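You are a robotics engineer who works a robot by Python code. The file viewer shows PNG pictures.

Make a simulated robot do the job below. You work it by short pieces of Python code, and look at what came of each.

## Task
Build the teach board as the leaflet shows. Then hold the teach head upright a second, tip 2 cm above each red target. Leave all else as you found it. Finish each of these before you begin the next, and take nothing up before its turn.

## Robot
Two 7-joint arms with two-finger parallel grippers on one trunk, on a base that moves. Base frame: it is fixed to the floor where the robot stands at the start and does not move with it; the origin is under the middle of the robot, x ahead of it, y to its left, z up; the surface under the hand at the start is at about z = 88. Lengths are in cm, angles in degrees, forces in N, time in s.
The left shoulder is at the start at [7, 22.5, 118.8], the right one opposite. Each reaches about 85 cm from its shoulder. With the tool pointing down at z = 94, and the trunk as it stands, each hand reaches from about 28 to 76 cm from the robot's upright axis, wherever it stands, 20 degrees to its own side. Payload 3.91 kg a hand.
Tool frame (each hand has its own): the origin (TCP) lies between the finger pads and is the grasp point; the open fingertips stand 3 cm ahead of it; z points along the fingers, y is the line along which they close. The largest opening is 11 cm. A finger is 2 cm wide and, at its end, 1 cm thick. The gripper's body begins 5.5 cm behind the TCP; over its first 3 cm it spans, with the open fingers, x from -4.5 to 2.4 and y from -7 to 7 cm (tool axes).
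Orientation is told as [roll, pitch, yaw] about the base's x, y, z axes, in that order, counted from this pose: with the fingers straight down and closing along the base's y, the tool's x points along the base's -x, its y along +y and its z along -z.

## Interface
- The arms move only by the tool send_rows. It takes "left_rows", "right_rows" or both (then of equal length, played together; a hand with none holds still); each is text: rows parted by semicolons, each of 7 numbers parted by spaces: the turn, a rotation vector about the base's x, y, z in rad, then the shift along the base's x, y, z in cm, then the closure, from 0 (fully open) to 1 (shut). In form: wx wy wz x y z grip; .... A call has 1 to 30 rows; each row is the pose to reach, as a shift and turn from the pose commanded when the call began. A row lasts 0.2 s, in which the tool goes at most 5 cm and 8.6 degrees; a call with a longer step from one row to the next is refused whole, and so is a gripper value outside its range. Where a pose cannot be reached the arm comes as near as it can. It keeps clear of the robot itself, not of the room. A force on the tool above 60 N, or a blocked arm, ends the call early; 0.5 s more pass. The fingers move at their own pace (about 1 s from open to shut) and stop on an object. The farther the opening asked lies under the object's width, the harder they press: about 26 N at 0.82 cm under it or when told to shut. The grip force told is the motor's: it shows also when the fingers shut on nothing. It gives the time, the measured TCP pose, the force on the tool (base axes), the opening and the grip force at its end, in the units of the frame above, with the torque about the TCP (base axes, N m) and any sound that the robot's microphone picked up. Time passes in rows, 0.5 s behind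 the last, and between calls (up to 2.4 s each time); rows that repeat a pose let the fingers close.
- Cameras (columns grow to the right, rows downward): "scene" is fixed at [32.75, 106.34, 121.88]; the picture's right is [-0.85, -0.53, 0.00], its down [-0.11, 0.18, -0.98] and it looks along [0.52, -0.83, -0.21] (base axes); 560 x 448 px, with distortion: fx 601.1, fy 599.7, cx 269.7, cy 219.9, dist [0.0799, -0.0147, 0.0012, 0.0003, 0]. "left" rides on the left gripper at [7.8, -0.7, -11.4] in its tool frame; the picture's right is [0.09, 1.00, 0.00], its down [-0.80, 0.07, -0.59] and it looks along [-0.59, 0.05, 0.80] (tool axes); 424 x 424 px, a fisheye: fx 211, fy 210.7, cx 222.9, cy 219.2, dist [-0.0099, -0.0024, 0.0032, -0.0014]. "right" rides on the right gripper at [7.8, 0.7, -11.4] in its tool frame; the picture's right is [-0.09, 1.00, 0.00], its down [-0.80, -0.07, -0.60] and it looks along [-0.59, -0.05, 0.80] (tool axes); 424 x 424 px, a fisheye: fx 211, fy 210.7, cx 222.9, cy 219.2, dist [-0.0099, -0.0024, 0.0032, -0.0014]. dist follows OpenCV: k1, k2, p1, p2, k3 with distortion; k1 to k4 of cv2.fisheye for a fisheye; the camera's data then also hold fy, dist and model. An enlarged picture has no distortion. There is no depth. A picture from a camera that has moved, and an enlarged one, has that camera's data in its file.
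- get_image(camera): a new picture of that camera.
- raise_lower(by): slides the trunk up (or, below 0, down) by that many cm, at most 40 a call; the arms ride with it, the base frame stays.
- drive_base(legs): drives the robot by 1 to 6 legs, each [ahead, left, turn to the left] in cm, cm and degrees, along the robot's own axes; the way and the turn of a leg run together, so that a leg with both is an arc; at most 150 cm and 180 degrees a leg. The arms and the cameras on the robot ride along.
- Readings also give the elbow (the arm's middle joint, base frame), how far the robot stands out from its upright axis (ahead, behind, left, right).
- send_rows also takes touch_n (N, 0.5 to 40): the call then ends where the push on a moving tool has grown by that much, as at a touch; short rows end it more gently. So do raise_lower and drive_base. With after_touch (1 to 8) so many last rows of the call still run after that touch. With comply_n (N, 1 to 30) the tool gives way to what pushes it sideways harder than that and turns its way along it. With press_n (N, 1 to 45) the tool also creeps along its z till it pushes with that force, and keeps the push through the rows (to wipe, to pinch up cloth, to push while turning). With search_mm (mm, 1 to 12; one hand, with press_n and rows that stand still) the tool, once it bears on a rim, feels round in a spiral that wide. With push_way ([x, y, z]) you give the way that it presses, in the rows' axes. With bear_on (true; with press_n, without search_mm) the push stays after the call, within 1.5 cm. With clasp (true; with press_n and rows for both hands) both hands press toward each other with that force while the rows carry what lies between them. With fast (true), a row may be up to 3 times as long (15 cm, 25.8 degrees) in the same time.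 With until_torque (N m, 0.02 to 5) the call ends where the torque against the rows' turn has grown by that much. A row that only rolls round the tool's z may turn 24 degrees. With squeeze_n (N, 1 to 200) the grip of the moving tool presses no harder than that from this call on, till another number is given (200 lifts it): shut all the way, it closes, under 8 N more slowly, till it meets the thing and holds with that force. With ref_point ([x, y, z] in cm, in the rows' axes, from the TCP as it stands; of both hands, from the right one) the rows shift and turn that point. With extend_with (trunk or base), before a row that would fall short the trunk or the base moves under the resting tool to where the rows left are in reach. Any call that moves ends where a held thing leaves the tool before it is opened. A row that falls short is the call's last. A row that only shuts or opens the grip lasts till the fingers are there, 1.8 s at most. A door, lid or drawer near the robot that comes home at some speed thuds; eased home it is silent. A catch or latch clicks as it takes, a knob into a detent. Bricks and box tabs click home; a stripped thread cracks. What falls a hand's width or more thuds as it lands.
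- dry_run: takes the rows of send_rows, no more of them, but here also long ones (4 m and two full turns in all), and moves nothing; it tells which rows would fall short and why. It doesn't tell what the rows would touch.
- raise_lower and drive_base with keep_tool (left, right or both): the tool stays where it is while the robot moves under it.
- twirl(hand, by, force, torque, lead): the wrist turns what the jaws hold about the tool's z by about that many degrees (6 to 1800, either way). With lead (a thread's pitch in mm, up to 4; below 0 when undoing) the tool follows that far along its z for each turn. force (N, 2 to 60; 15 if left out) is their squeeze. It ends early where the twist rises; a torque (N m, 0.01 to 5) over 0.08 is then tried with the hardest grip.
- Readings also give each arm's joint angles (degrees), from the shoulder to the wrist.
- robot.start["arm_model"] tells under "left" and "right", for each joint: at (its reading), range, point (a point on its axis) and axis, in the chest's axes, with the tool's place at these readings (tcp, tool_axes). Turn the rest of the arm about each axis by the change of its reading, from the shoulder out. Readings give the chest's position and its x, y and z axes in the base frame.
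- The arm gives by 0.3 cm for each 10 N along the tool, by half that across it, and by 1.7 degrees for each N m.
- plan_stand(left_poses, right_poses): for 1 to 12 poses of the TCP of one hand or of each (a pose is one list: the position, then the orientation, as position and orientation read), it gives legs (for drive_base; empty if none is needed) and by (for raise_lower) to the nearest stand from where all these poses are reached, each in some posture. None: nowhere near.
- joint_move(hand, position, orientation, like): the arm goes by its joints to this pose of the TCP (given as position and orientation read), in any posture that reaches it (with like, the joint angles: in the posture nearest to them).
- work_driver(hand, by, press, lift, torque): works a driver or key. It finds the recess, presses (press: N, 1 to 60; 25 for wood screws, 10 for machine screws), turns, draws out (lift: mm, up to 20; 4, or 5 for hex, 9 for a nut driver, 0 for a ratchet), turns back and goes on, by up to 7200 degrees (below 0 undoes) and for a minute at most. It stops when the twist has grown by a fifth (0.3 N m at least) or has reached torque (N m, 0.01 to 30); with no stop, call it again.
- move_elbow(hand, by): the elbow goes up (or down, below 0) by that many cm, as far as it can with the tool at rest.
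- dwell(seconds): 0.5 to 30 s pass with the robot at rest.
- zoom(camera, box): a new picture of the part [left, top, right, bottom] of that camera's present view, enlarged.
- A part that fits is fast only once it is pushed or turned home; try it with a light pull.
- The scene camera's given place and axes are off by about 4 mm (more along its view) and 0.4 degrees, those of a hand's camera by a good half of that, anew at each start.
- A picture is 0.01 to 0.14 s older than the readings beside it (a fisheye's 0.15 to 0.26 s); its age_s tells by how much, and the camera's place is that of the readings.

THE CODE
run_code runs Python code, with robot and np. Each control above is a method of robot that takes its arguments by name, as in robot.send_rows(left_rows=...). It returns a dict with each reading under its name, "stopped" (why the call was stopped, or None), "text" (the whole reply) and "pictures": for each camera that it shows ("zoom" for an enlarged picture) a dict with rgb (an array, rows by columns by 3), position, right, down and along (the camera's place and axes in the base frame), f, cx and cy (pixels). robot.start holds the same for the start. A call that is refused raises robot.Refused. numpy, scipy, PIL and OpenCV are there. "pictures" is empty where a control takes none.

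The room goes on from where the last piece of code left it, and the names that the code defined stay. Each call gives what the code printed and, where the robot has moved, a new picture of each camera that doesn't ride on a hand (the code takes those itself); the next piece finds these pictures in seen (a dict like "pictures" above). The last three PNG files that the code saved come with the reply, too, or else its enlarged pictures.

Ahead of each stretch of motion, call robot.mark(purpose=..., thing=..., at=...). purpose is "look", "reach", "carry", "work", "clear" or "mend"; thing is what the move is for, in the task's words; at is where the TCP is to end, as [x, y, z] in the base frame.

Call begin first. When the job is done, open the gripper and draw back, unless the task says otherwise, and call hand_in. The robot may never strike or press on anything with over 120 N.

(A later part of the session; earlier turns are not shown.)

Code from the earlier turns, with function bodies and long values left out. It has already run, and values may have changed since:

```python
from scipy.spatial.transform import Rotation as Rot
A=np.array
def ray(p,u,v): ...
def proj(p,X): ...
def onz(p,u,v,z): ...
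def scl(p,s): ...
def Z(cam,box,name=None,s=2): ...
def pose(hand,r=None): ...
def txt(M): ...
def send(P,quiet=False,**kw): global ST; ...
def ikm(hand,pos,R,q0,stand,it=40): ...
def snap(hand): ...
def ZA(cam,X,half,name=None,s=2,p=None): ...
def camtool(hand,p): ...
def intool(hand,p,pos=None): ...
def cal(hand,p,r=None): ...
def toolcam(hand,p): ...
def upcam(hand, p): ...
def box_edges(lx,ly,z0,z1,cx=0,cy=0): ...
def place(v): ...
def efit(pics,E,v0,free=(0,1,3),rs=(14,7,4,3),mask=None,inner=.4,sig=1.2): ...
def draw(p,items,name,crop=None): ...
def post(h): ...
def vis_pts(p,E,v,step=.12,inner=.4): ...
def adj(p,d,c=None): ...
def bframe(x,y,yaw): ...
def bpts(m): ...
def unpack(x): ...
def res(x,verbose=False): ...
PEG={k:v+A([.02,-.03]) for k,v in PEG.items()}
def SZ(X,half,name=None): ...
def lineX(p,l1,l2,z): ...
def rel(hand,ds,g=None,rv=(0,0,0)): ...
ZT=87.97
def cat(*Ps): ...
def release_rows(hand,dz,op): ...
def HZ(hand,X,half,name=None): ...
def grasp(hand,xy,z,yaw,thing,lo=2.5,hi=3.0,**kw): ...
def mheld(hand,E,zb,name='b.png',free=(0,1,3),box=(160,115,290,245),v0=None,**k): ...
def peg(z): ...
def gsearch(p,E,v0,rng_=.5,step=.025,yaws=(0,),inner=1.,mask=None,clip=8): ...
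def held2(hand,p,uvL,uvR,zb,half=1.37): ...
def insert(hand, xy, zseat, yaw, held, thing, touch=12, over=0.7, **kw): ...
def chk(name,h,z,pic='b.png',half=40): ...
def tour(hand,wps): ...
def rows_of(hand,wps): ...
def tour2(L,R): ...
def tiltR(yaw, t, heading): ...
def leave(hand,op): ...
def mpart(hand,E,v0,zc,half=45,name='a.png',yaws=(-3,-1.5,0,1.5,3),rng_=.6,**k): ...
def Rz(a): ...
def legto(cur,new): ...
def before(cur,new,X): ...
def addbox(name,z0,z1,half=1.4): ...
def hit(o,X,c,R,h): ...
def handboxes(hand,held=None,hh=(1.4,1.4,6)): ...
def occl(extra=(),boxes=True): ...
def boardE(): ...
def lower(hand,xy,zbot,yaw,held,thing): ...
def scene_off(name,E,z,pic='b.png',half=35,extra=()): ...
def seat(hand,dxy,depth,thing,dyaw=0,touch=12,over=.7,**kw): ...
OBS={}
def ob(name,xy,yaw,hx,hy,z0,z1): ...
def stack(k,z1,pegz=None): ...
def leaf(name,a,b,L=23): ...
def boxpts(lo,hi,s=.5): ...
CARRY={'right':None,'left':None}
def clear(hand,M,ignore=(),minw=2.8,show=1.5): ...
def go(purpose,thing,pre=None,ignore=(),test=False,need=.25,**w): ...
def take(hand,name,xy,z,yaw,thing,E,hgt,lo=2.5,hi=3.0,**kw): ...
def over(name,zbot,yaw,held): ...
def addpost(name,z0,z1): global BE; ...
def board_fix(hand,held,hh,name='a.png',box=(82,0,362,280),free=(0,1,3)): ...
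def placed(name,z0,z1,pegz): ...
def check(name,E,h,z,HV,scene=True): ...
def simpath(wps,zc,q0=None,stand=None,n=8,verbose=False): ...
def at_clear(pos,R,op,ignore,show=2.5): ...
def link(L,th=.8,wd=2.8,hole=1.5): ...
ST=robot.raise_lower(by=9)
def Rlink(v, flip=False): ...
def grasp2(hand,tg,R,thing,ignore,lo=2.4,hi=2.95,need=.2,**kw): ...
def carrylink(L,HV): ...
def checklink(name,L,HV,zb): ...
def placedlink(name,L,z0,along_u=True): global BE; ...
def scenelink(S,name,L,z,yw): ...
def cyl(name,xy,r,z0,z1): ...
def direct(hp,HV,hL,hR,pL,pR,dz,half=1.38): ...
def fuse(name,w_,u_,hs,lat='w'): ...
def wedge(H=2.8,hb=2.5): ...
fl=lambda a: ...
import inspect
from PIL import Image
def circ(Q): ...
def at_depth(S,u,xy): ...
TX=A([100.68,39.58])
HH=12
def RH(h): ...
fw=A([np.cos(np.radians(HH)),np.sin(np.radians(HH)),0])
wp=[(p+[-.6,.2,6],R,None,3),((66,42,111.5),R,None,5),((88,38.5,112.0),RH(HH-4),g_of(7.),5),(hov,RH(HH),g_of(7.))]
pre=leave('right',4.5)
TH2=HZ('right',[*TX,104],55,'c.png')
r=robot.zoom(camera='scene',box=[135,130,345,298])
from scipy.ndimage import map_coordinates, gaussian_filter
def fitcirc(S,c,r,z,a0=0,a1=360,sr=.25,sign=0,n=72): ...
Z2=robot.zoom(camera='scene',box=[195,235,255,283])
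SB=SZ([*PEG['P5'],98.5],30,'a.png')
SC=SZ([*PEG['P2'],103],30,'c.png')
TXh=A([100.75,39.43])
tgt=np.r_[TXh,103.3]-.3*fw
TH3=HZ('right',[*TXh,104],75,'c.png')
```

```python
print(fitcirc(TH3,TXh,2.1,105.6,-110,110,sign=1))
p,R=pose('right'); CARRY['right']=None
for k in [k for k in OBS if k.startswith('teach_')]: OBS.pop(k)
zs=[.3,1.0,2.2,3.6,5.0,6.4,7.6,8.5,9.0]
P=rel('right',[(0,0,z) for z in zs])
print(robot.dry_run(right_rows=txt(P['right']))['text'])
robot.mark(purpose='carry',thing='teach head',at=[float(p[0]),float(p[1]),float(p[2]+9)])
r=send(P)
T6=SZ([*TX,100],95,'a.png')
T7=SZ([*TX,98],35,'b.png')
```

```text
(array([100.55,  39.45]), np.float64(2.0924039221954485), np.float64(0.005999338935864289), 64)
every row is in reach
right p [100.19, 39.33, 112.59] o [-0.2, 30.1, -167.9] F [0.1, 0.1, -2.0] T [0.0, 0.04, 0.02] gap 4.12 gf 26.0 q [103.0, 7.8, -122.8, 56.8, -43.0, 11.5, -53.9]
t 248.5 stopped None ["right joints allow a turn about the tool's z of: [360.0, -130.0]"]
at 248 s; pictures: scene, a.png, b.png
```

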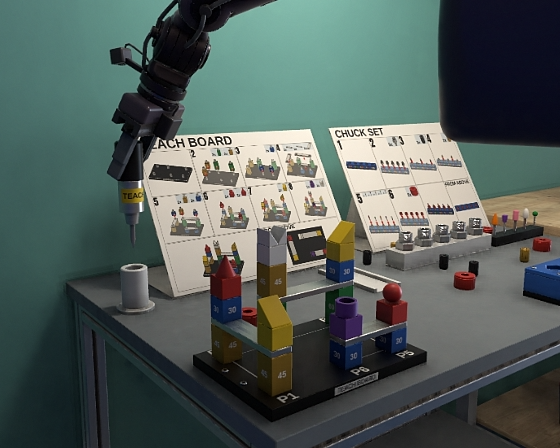

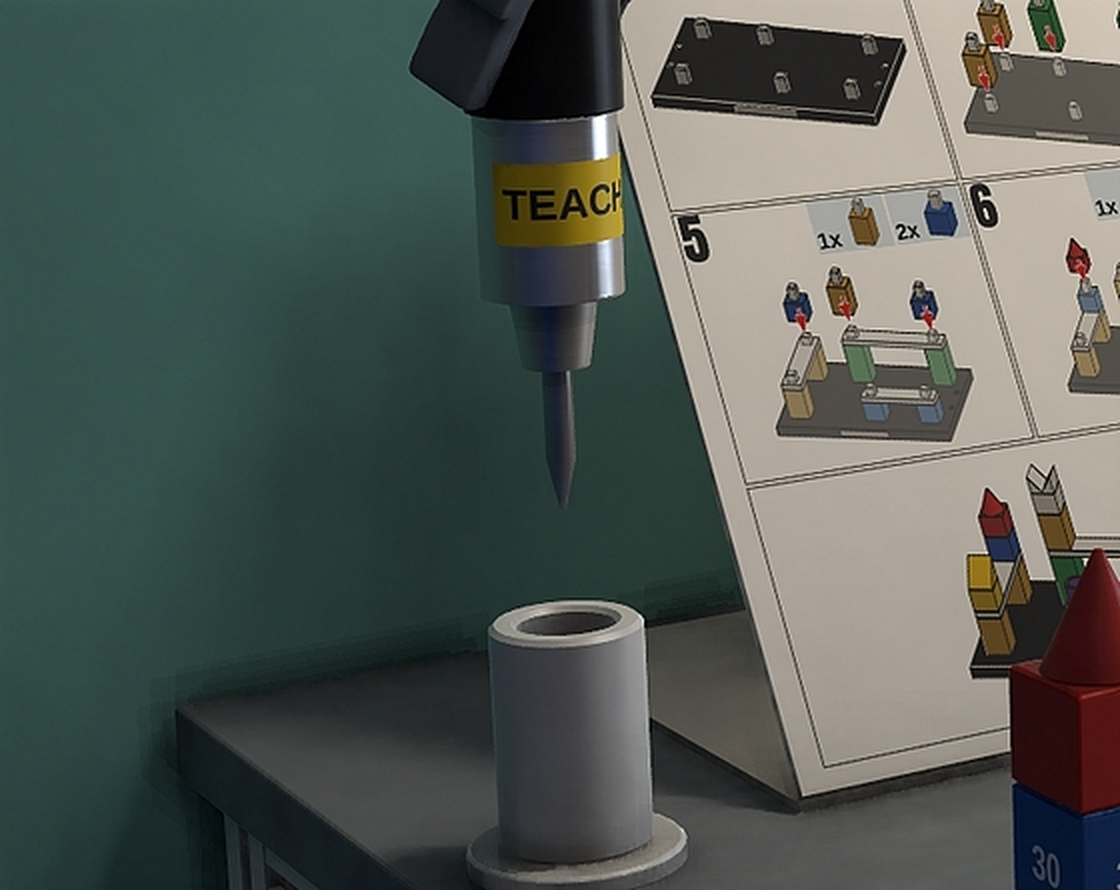

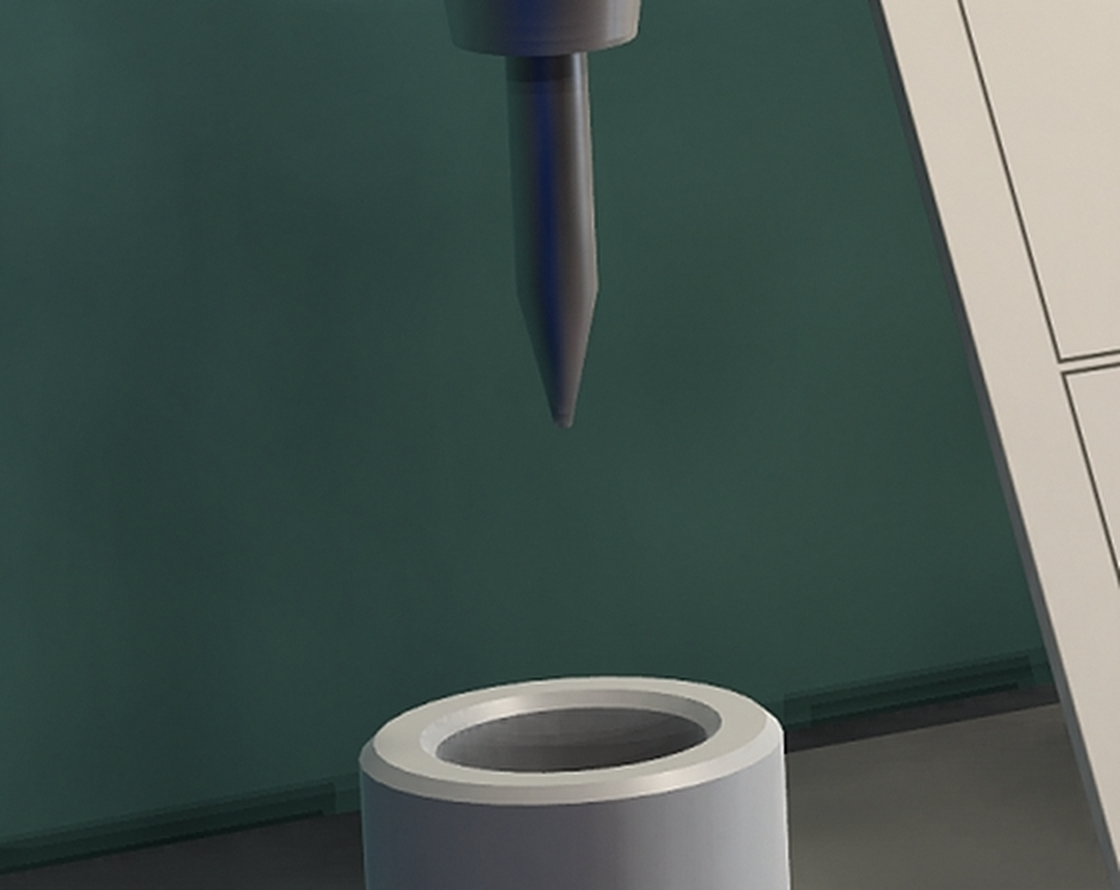

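```python
p,R=pose('right'); LIFT=(p,R)
tip=at_depth(T7,(564,430),TX); print('tip',tip,'tube',at_depth(T7,(571,734),TX))
for u in [(552,302),(547,120)]: print(at_depth(T6,u,TX))
TH4=HZ('right',[*TXh,113],75,'c.png')
cc=fitcirc(TH4,p[:2]+[.27,.06],2.1,p[2]+2.3,-110,110,sign=1); print(cc, cc[0]-p[:2])
cone=at_depth(SC,(561,459),PEG['P2']+[-.04,.04]); print('cone',cone)
bc=at_depth(SB,(565.5,660),PEG['P5']+[-.04,.04]); rb=np.linalg.norm(at_depth(SB,(385,660),PEG['P5'])-at_depth(SB,(746,660),PEG['P5']))/2; print('ball',bc,rb)
LP0=HZ('left',[67,42,100],45,'b.png') if True else None
```

```text
tip [100.64  39.54  98.14] tube [100.7   39.6   94.97]
[100.65  39.55 103.95]
[100.58  39.47 108.9 ]
(array([100.46,  39.39]), np.float64(2.0850700400791746), np.float64(0.007919199560588433), 61) [0.27 0.06]
cone [ 75.04  49.44 102.93]
ball [58.77 35.37 96.96] 1.2384886231076109
at 248 s; pictures: c.png, b.png
```

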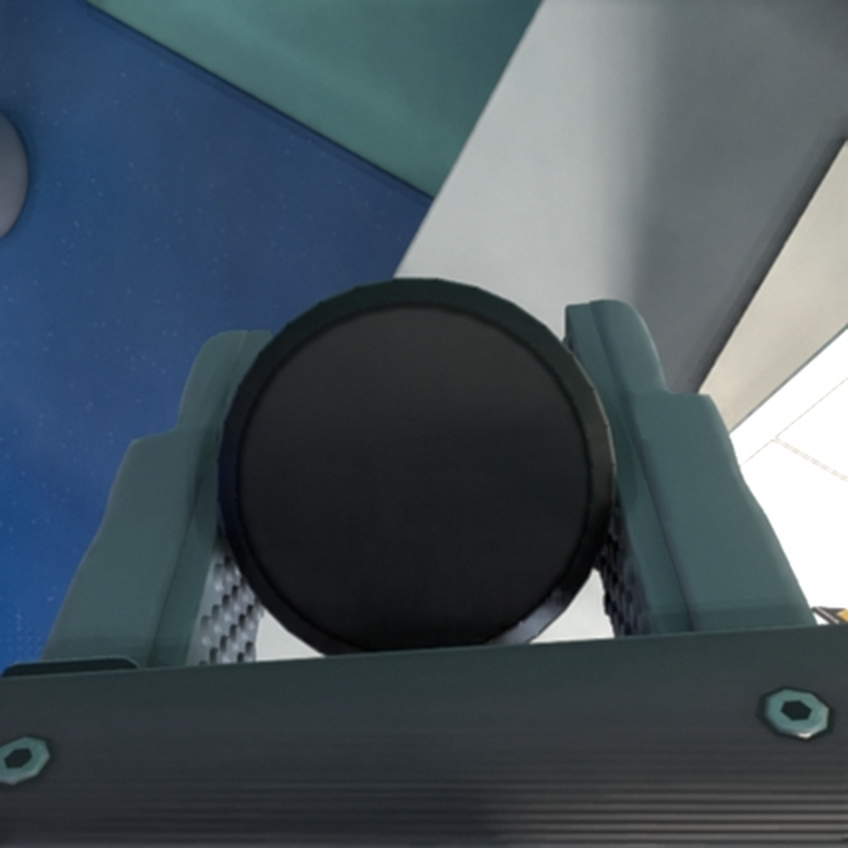

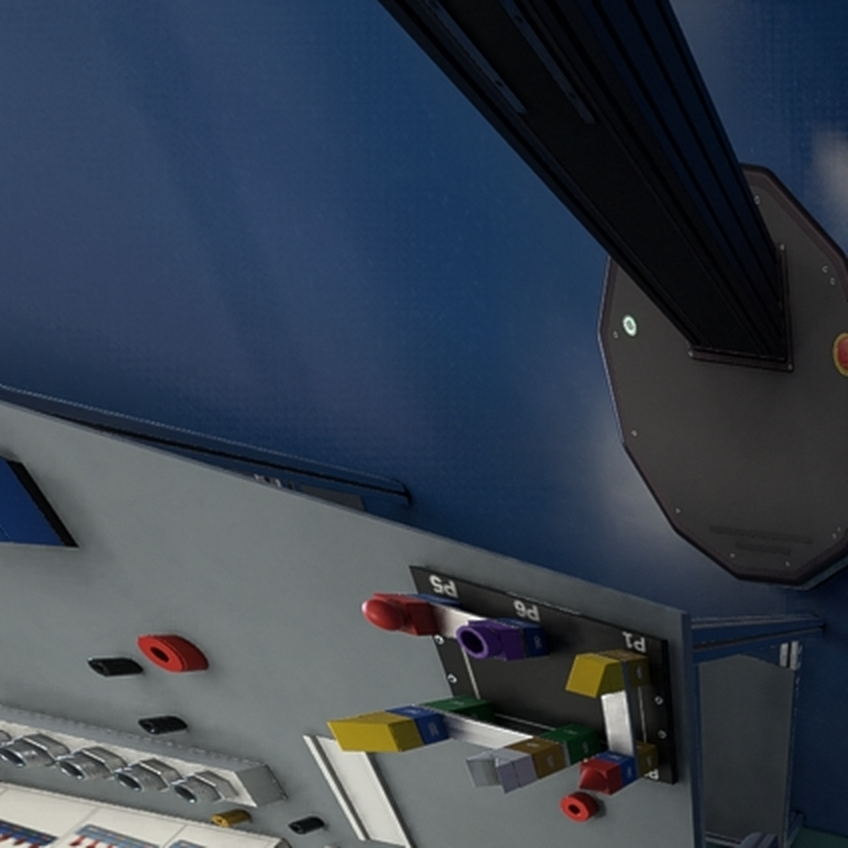

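```python
p,R=pose('right')
R0h=RH(HH)
TIP=R0h.T@A([.27,.06,-14.38])
def ring(r,z,n=10): a=np.linspace(0,2*np.pi,n,endpoint=False); return np.c_[r*np.cos(a),r*np.sin(a),np.full(n,z)]
pts=np.r_[[[0,0,0]],ring(.4,1.3),ring(.4,2.6),ring(.95,3.9),ring(1.2,5.5),ring(1.9,5.8),ring(1.9,8.3),ring(2.1,10.8),ring(2.1,13)]
CARRY['right']=pts@R0h+TIP
def tcp_for(tipxyz,h): return A(tipxyz,float)-RH(h)@TIP
HC=45
tc=tcp_for([*PEG['P2'],104.9],HC); print(tc)
wp=[((p[0]-2.5,p[1]+1,117.5),RH(HH+2),None,6),(tc+[4,-1.2,2.6],RH(HC-4),None,4),(tc+[0,0,1.2],RH(HC),None,1),(tc,RH(HC),None)]
P=go('carry','teach head',right=wp,test=True,vmax=4)
for m in P['right']: print(np.round(p+m[3:6]+Rot.from_rotvec(m[:3]).as_matrix()@R@TIP,1),round(np.degrees(np.arccos(np.clip((Rot.from_rotvec(m[:3]).as_matrix())[2,2],-1,1))),2))
```

```text
[ 74.87  49.19 119.28]
clearance: {}
11 rows every row is in reach
[100.1  39.6  98.9] 0.03
[ 99.1  39.9 100.8] 0.1
[ 96.7  40.9 102.9] 0.18
[ 93.5  42.3 104.1] 0.2
[ 90.1  43.6 104.9] 0.2
[ 86.8  45.  105.7] 0.2
[ 83.5  46.4 106.5] 0.2
[ 80.1  47.7 107.1] 0.2
[ 76.8  48.9 106.7] 0.2
[ 75.1  49.4 105.6] 0.2
[ 75.1  49.4 104.9] 0.2
at 248 s; pictures: scene
```

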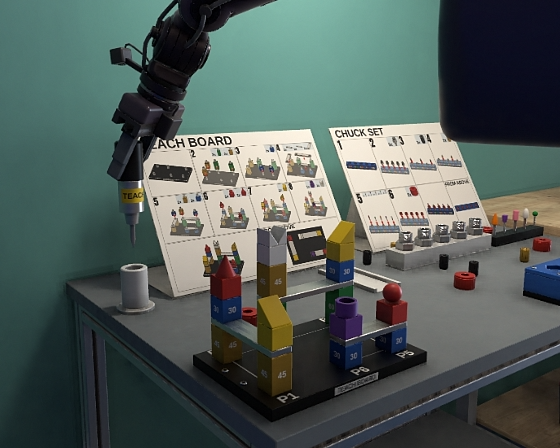

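```python
go('carry','teach head',right=wp,vmax=4)
S1=SZ([*PEG['P2'],104.5],30,'a.png')
L1=Z('left',(112,152,152,192)); Image.fromarray(L1['rgb']).save('b.png')
S1w=SZ([*PEG['P2'],110],110,'c.png')
p,R=pose('right'); print(p+R@TIP)
```

```text
clearance: {}
right p [74.96, 49.24, 119.06] o [-0.1, 30.0, -135.2] F [-0.2, 1.1, -2.5] T [0.0, -0.01, 0.01] gap 4.12 gf 26.1 q [120.6, 31.2, -114.0, 119.1, -45.2, 2.8, -55.5]
t 251.2 stopped None ["right joints allow a turn about the tool's z of: [240.0, -130.0]"]
[ 75.14  49.45 104.68]
at 251 s; pictures: scene, a.png, b.png, c.png
```

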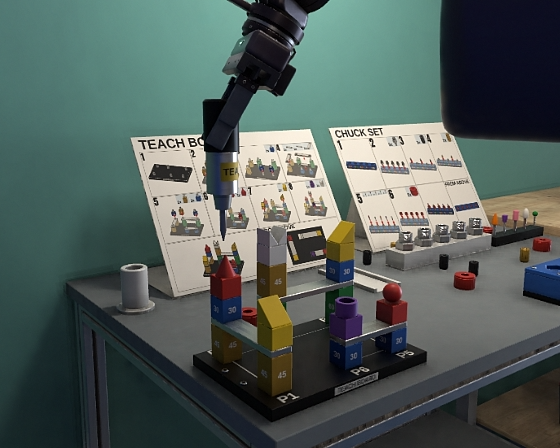

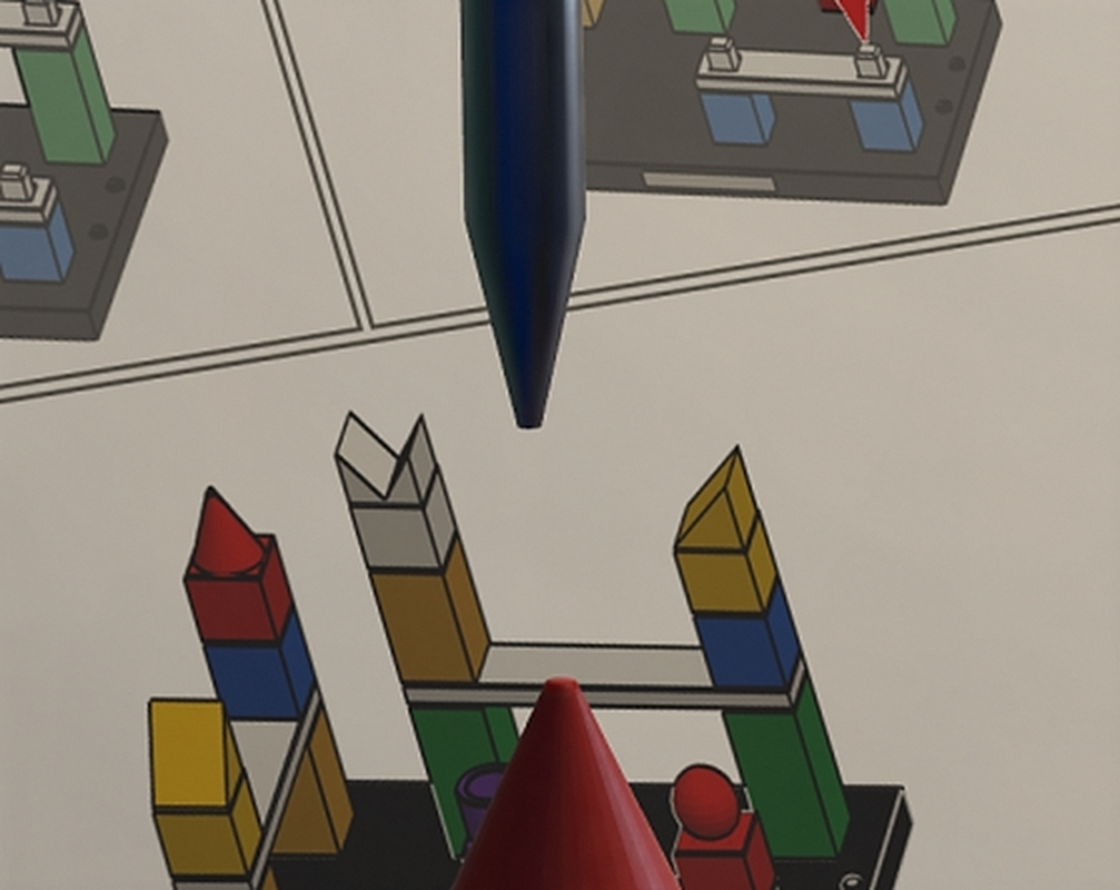

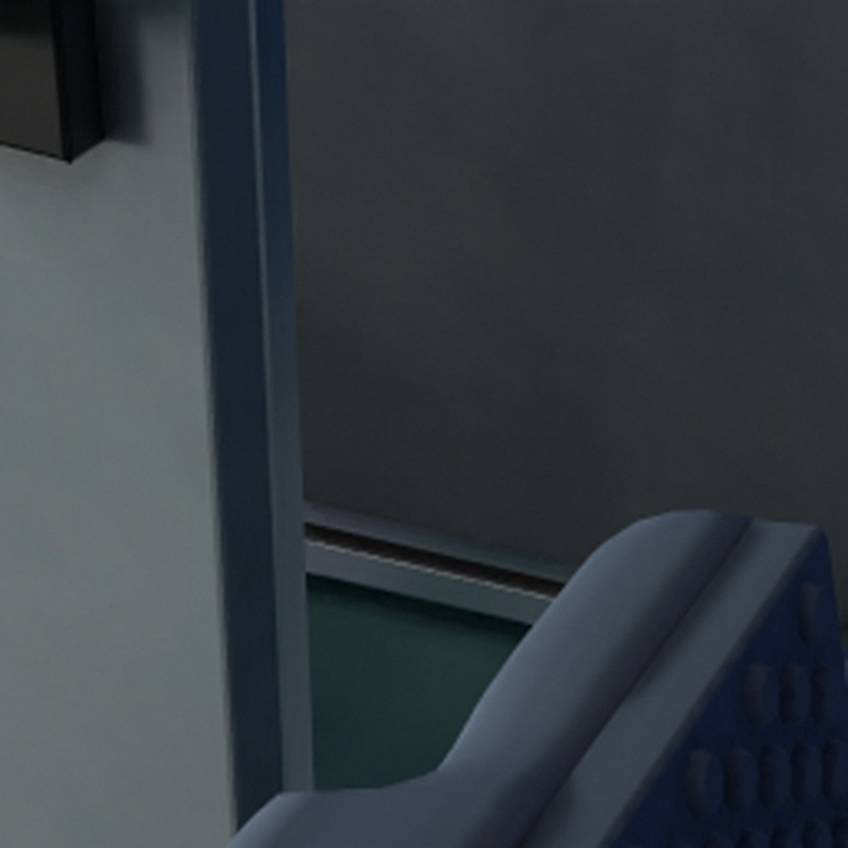

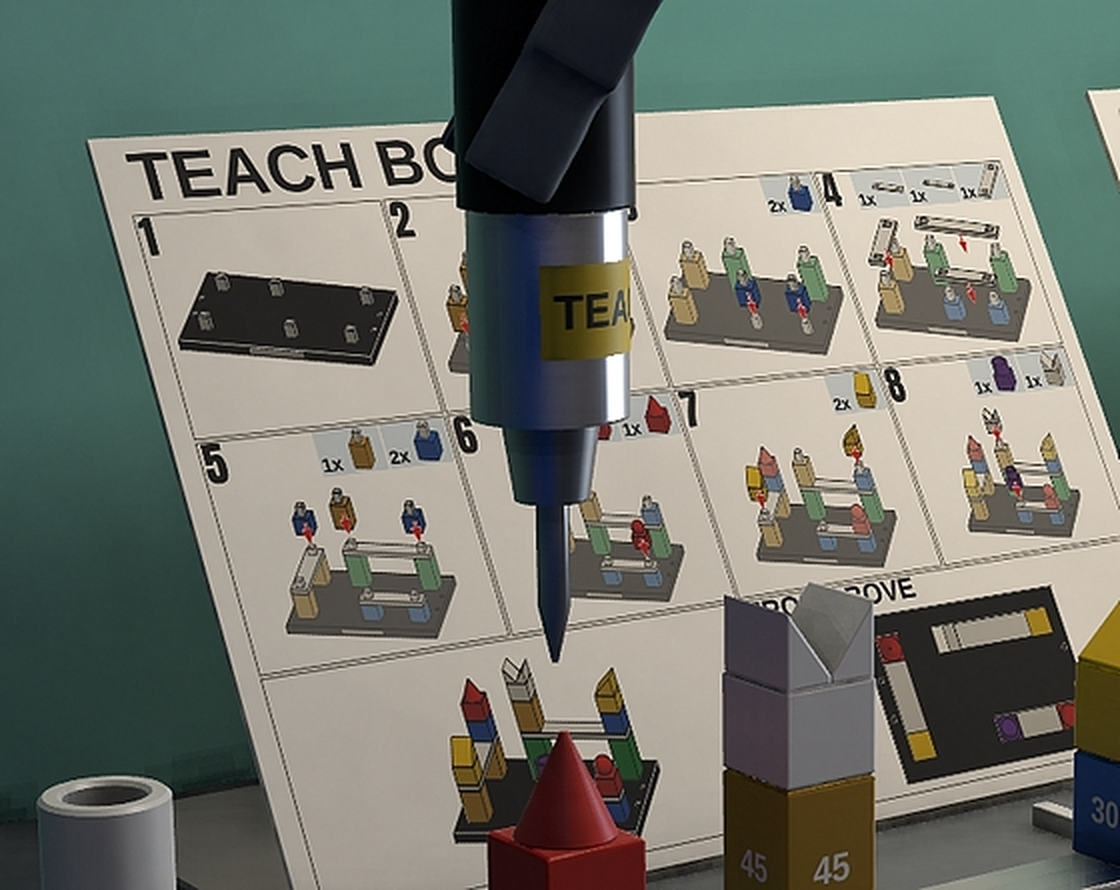

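```python
Lr=robot.get_image(camera='left')['pictures']['left']
def fishpx(L,X):
    d=A(X)-A(L['position']); x,y,z=d@A(L['right']),d@A(L['down']),d@A(L['along']); r=np.hypot(x,y); th=np.arctan2(r,z); th=th*(1-.0099*th**2-.0024*th**4)
    return 222.9+211*th*x/r,219.2+210.7*th*y/r
def LZ(X,half,name):
    Lr=robot.get_image(camera='left')['pictures']['left']; u,v_=fishpx(Lr,X)
    q=robot.zoom(camera='left',box=[int(u-half),int(v_-half),int(u-half)+2*half,int(v_-half)+2*half])['pictures']['zoom']
    Image.fromarray(q['rgb']).resize((q['rgb'].shape[1]*2,q['rgb'].shape[0]*2),Image.LANCZOS).save(name); return q
print(fishpx(Lr,[*PEG['P2'],104]))
L1=LZ([*PEG['P2'],104],22,'b.png'); print({k:v for k,v in L1.items() if k!='rgb'},L1['rgb'].shape)
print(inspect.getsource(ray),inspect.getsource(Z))
```

```text
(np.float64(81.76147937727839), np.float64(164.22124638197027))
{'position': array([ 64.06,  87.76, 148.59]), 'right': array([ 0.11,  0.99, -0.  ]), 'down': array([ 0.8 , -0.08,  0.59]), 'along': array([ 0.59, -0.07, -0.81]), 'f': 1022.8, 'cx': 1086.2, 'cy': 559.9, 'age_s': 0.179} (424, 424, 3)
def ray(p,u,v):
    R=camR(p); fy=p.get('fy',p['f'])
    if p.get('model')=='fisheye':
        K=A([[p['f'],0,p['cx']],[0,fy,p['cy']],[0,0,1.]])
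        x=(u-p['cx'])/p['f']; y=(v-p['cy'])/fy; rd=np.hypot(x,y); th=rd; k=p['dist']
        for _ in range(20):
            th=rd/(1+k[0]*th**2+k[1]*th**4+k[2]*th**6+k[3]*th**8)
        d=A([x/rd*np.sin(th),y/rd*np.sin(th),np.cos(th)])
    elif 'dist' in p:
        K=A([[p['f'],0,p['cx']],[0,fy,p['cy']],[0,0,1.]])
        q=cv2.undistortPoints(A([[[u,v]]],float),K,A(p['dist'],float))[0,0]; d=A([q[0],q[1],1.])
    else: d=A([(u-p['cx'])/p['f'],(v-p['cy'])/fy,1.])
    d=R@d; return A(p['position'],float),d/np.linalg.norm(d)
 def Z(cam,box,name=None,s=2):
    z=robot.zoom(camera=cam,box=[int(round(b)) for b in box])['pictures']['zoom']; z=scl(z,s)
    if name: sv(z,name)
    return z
at 251 s; pictures: b.png
```

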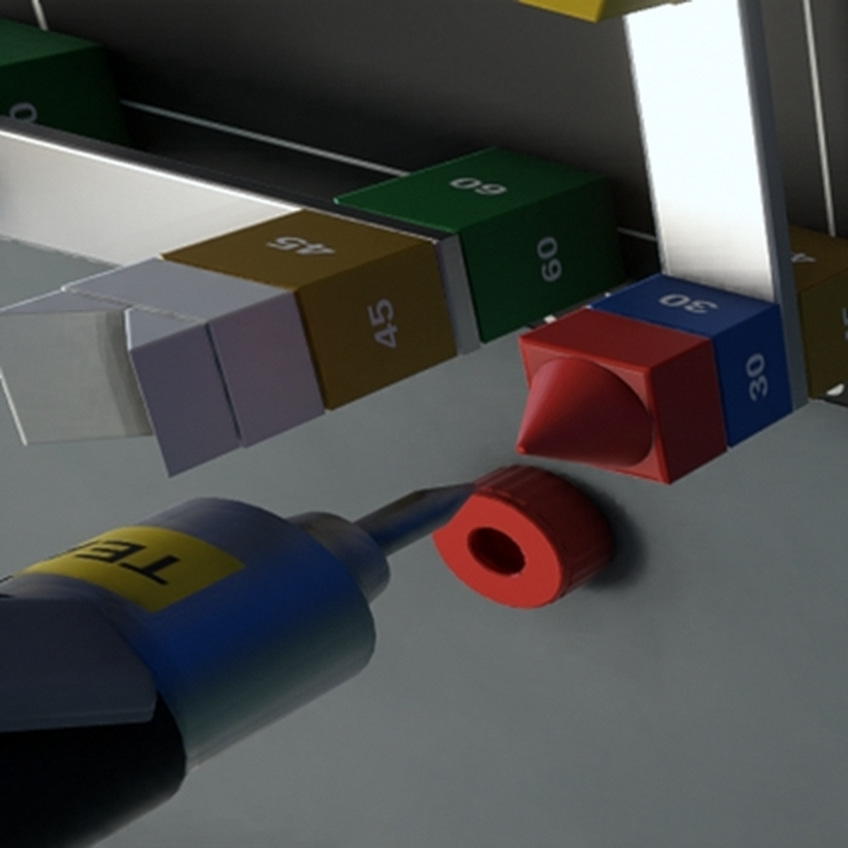

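```python
def tri2(obs):
    M=np.zeros((3,3)); b=np.zeros(3)
    for S,u in obs:
        o,d=ray(S,*u); Pm=np.eye(3)-np.outer(d,d); M+=Pm; b+=Pm@o
    return np.linalg.solve(M,b)
L1s=scl(L1,2)
a=tri2([(S1,(529,427)),(L1s,(475,486))]); b=tri2([(S1,(561,681)),(L1s,(521,450))]); print(a,b,a-b)
print(at_depth(S1,(529,427),PEG['P2'])-at_depth(S1,(561,681),PEG['P2']))
# uprightness from both views
top=tri2([(S1w,(548,424)),(L1s,(305,575))]) 
print([at_depth(S1w,u,PEG['P2']) for u in ((543,10),(546,208),(550,424),(555,661))])
L1b=LZ([*PEG['P2'],104],9,'b.png')
```

```text
[ 75.32  49.29 104.62] [ 75.09  49.3  102.91] [ 0.23 -0.01  1.71]
[0.14 0.11 1.74]
[array([ 75.21,  49.49, 120.17]), array([ 75.22,  49.51, 115.61]), array([ 75.23,  49.51, 110.49]), array([ 75.22,  49.51, 104.71])]
at 251 s; pictures: b.png
```

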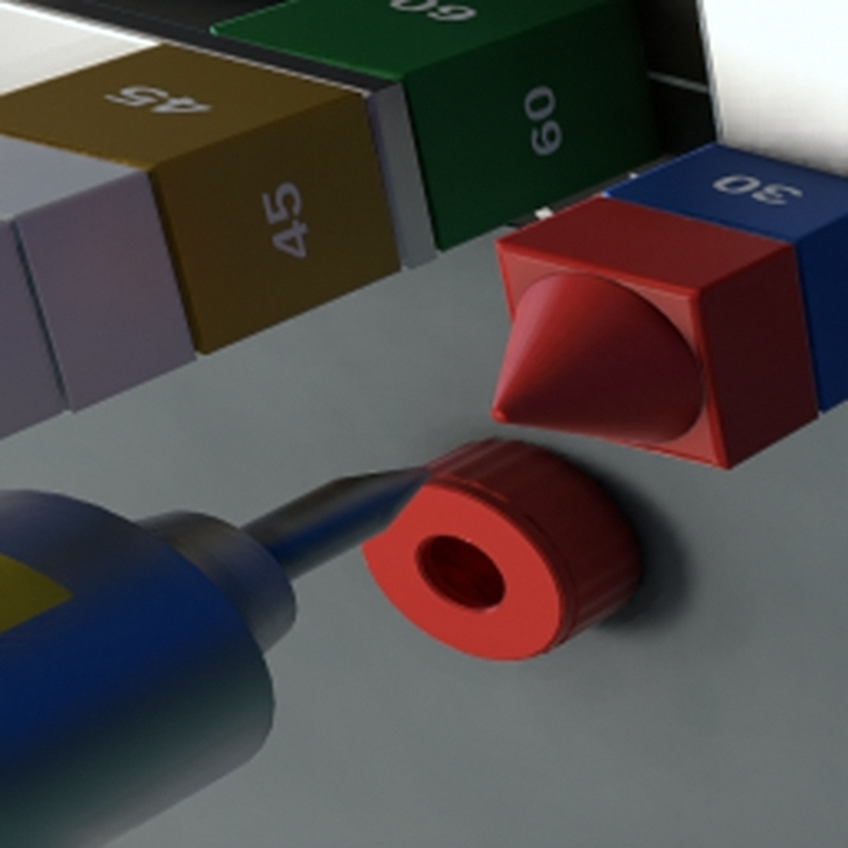

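```python
p,R=pose('right')
d=A([-.22,0,.29])
P=rel('right',[d]*6)
robot.mark(purpose='work',thing='teach head 2 cm above the red cone',at=[float(x) for x in p+d])
r=send(P)
S1=SZ([*PEG['P2'],104.5],30,'a.png'); L1=scl(LZ([*PEG['P2'],104],9,'b.png'),2)
print(pose('right')[0]-p)
```

```text
right p [74.76, 49.23, 119.29] o [-0.1, 30.0, -135.1] F [0.6, -0.2, -3.3] T [0.0, 0.03, 0.0] gap 4.12 gf 25.9 q [121.0, 31.3, -113.7, 119.4, -45.5, 3.2, -55.1]
t 252.4 stopped None ["right joints allow a turn about the tool's z of: [240.0, -130.0]"]
[-0.2  -0.01  0.23]
at 252 s; pictures: scene, a.png, b.png
```

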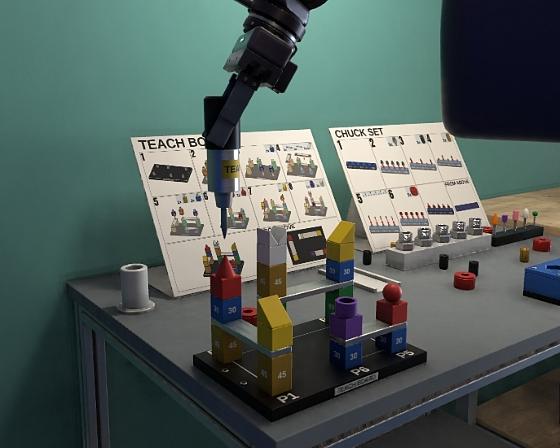

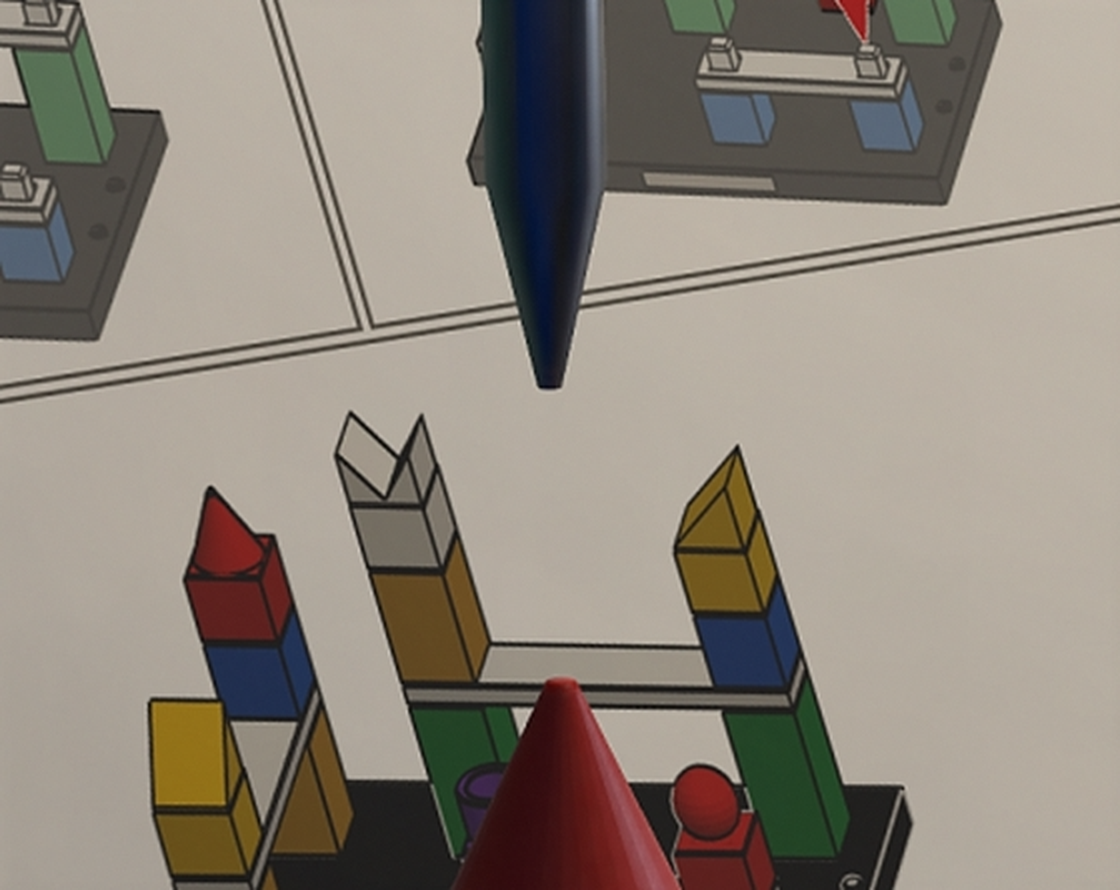

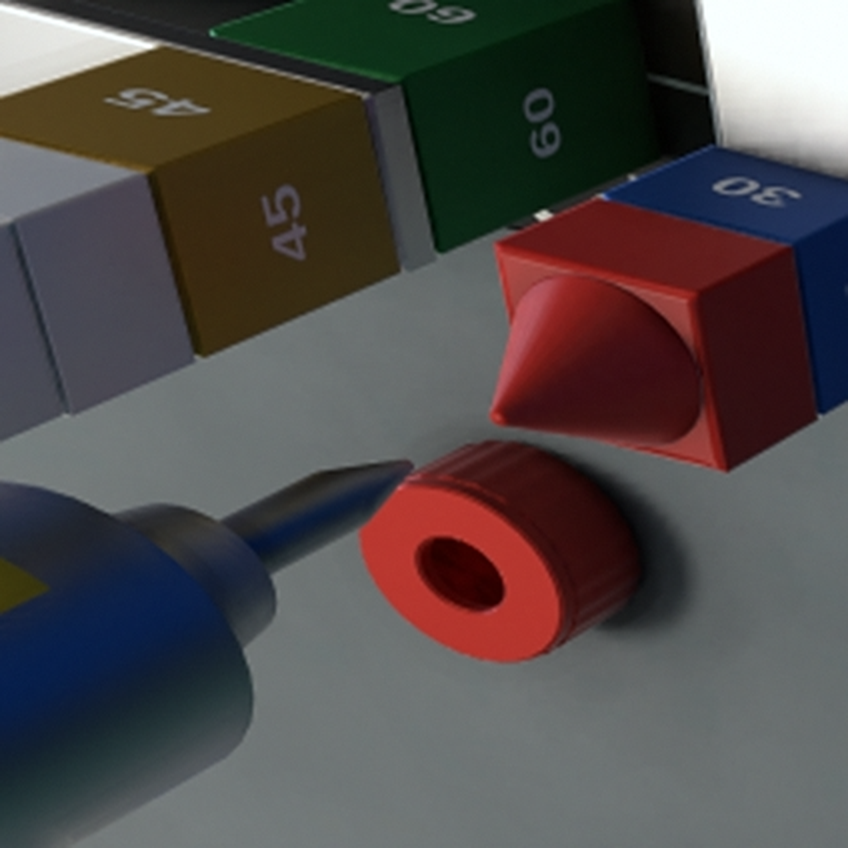

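```python
a=tri2([(S1,(549,386)),(L1,(408,466))]); b=tri2([(S1,(561,681)),(L1,(498,418))]); print(a,b,a-b)
assert abs((a-b)[2]-2)<.12 and np.linalg.norm((a-b)[:2])<.2
p,R=pose('right')
robot.mark(purpose='work',thing='teach head 2 cm above the red cone',at=[float(x) for x in p])
ST=robot.dwell(seconds=1.2); print(ST['t'],ST['right_position'])
p,R=pose('right'); print('tip by reading',p+R@TIP)
HB=112
tb=tcp_for([*PEG['P5'],100.2],HB)
wp=[(tcp_for([73.5,49.3,106.6],HC+4),RH(HC+4),None,1.5),(tcp_for([64,45,106.2],85),RH(85),None,5),(tcp_for([*(PEG['P5']+[.3,.6]),103],HB),RH(HB),None,2),(tb,RH(HB),None)]
P=go('carry','teach head',right=wp,test=True,vmax=4)
q=ST['right_joint angles']
for m in P['right']:
    Rm=Rot.from_rotvec(m[:3]).as_matrix()@R
    q,mm,j=ikm('right',p+m[3:6],Rm,q,(30.08,57.02,-11.4,ST['chest position'][2]),it=15)
    print(np.round(p+m[3:6]+Rm@TIP,1),np.round(q),round(mm),j)
```

```text
[ 75.09  49.34 104.94] [ 75.08  49.28 102.92] [0.01 0.06 2.02]
253.6 [74.76, 49.23, 119.29]
tip by reading [ 74.94  49.44 104.91]
clearance: {}
12 rows every row is in reach
[ 74.4  49.4 105.5] [ 118.   32. -110.  118.  -49.    4.  -58.] 26 4
[ 73.   49.1 106.5] [ 118.   35. -108.  120.  -50.    6.  -63.] 24 4
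[ 71.1  48.2 106.5] [ 117.   39. -107.  123.  -50.   10.  -70.] 21 4
[ 69.1  47.3 106.4] [ 116.   44. -106.  125.  -50.   13.  -79.] 19 4
[ 67.2  46.4 106.3] [ 116.   47. -105.  127.  -51.   17.  -87.] 17 4
[ 65.4  45.1 106. ] [ 115.   51. -105.  128.  -53.   21.  -96.] 16 4
[ 63.6  43.5 105.6] [ 115.   54. -106.  129.  -55.   25. -105.] 15 4
[ 62.1  41.5 104.9] [ 116.   57. -108.  130.  -57.   29. -116.] 14 4
[ 60.7  39.  104.1] [ 118.   60. -112.  129.  -60.   33. -128.] 15 4
[ 59.4  36.5 103. ] [ 121.   62. -118.  128.  -62.   36. -140.] 16 4
[ 58.9  35.5 101. ] [ 120.   62. -121.  128.  -62.   34. -145.] 16 4
[ 58.8  35.3 100.2] [ 119.   63. -121.  127.  -62.   33. -146.] 17 4
at 254 s; pictures: scene
```

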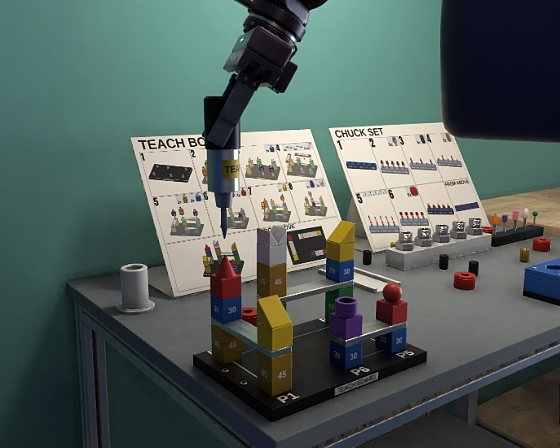

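```python
go('carry','teach head',right=wp,vmax=4)
p,R=pose('right'); print(p+R@TIP)
S2=SZ([*PEG['P5'],99],32,'a.png'); L2=scl(LZ([*PEG['P5'],99],10,'b.png'),2)
S2w=SZ([*PEG['P5'],106],110,'c.png')
```

```text
clearance: {}
right p [58.79, 35.06, 114.81] o [0.0, 30.2, -68.0] F [0.3, 0.5, -3.5] T [-0.01, 0.0, 0.03] gap 4.12 gf 25.8 q [122.7, 63.8, -124.7, 129.6, -60.4, 33.2, -144.7]
t 257.1 stopped None ["right joints allow a turn about the tool's z of: [320.0, -30.0]"]
[ 58.67  35.36 100.43]
at 257 s; pictures: scene, a.png, b.png, c.png
```

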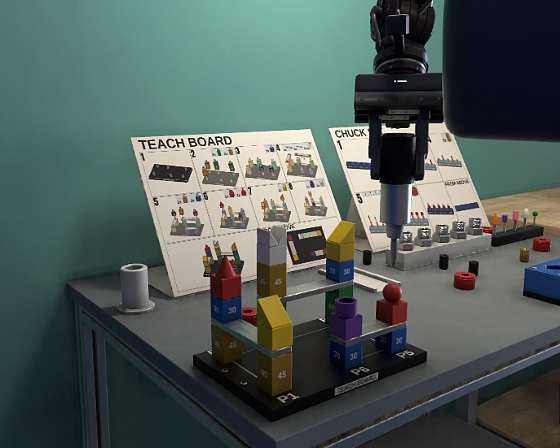

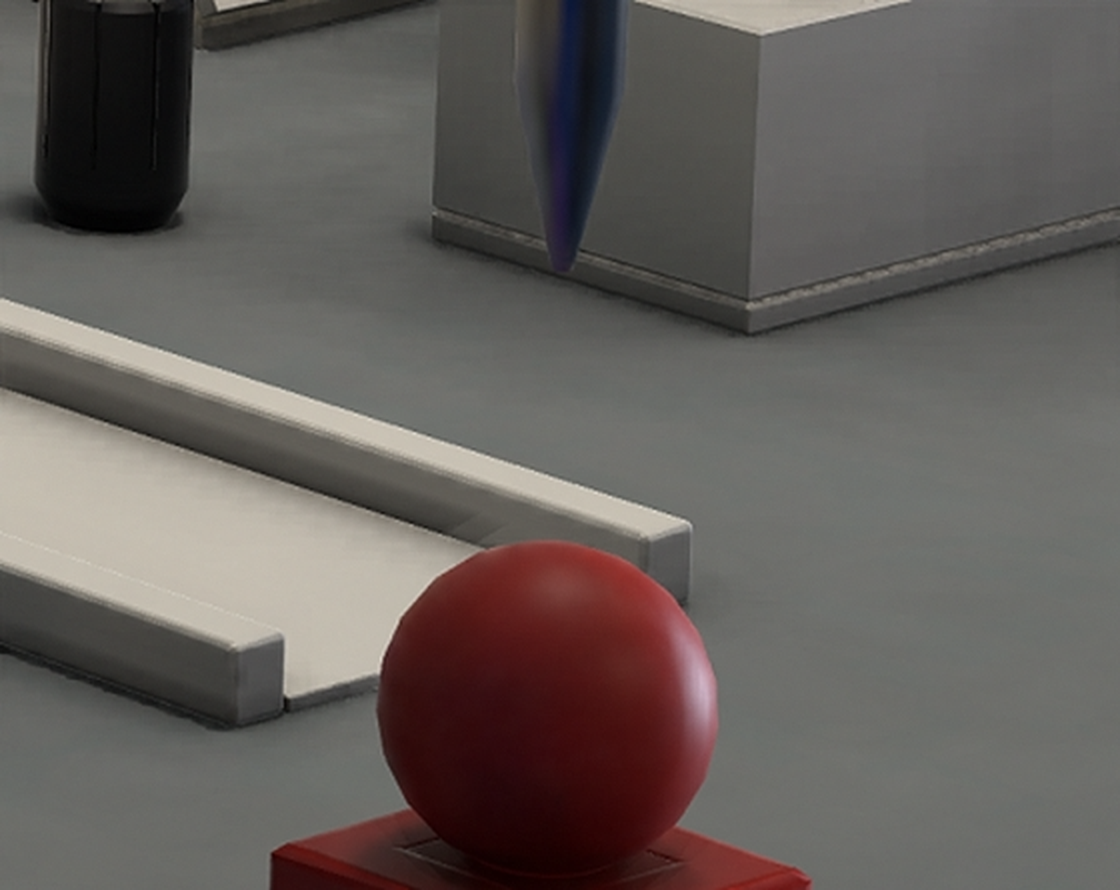

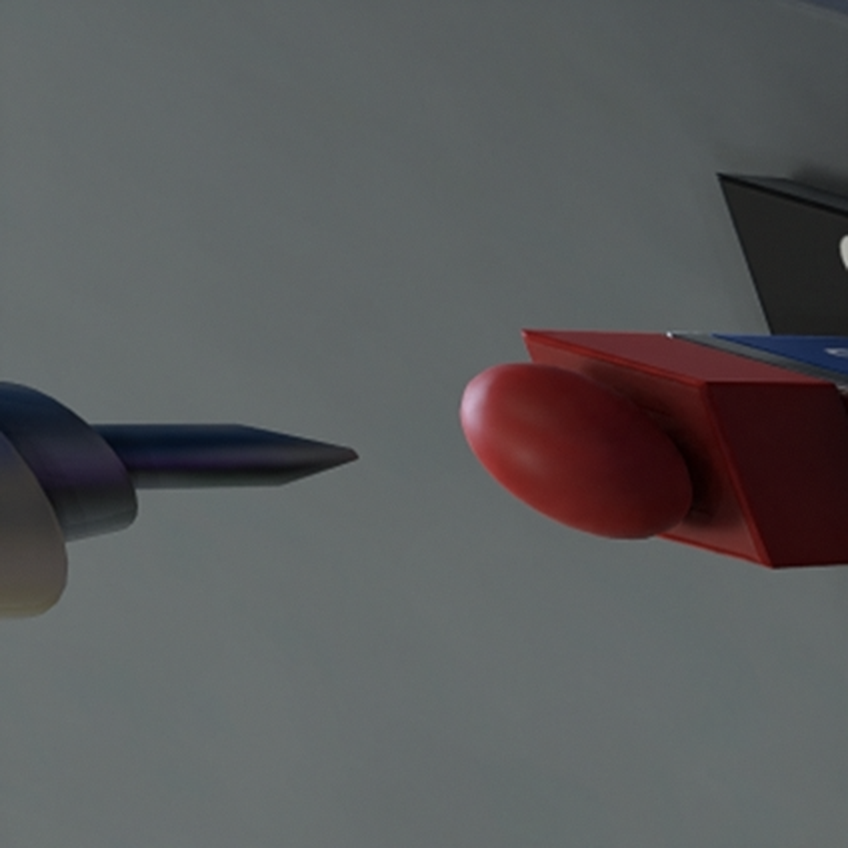

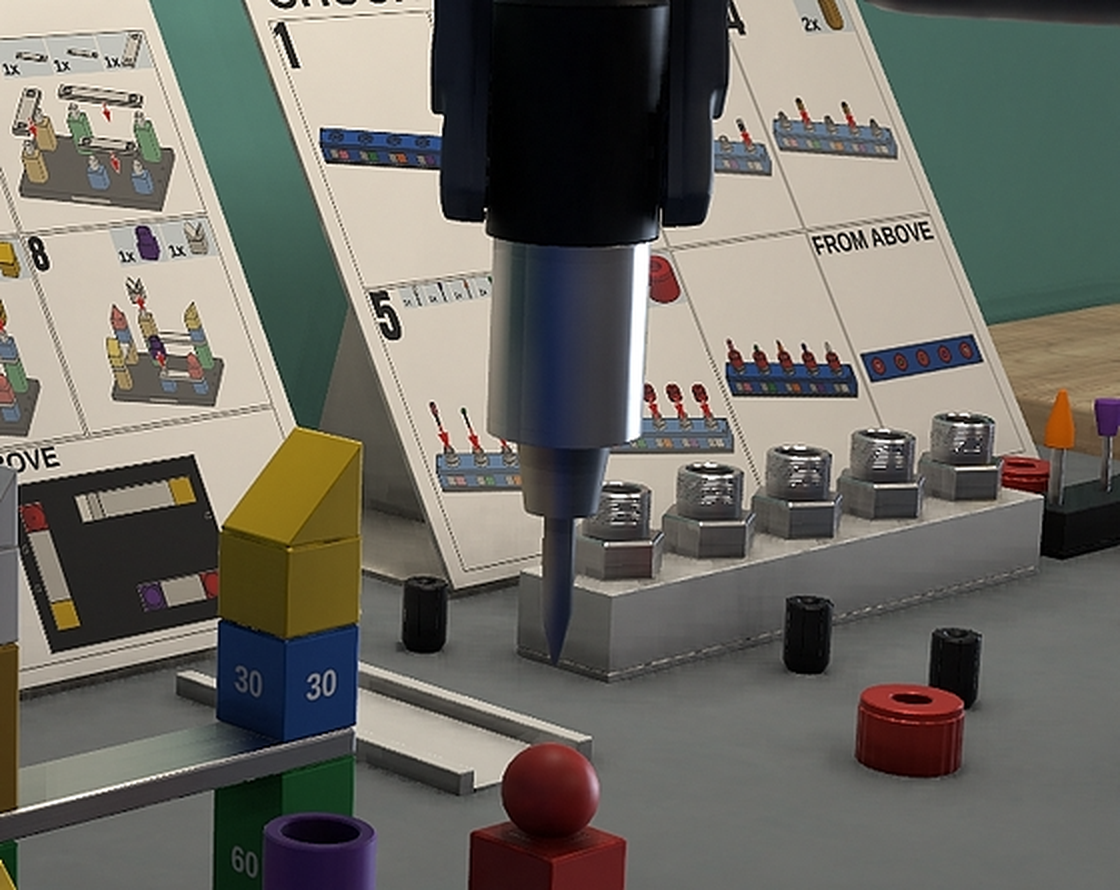

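```python
a=tri2([(S2,(563,271)),(L2,(354,456))]); b=tri2([(S2,(547.5,709)),(L2,(576,451))]); 
rb=np.linalg.norm(at_depth(S2,(377,709),b[:2])-at_depth(S2,(718,709),b[:2]))/2
print(a,b,rb,a-b-[0,0,rb])
print([at_depth(S2w,u,a[:2]) for u in ((580,10),(573,236),(563.5,440),(555,665))])
print(at_depth(S2,(563,271),b[:2])-at_depth(S2,(547.5,709),b[:2]))
```

```text
[ 58.88  34.88 100.25] [58.83 35.06 96.88] 1.2473820925597598 [ 0.05 -0.18  2.12]
[array([ 58.98,  34.92, 116.84]), array([ 58.94,  34.9 , 111.26]), array([ 58.97,  34.91, 106.08]), array([ 58.96,  34.91, 100.19])]
[0.01 0.01 3.39]
at 257 s; pictures: none, as the robot has not moved
```

```python
p,R=pose('right')
d=A([-.03,.12,-.12])
P=rel('right',[d]*9)
robot.mark(purpose='work',thing='teach head 2 cm above the red ball',at=[float(x) for x in p+d])
r=send(P)
S2=SZ([*PEG['P5'],99],32,'a.png'); L2=scl(LZ([*PEG['P5'],99],10,'b.png'),2)
print(pose('right')[0]-p)
```

```text
right p [58.96, 35.09, 114.5] o [0.0, 30.1, -68.1] F [1.3, 0.7, -3.0] T [-0.01, -0.03, -0.03] gap 4.12 gf 25.9 q [122.3, 63.6, -124.8, 129.5, -60.2, 32.9, -144.7]
t 259.0 stopped None ["right joints allow a turn about the tool's z of: [320.0, -30.0]"]
[ 0.17  0.03 -0.31]
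at 259 s; pictures: scene, a.png, b.png
```

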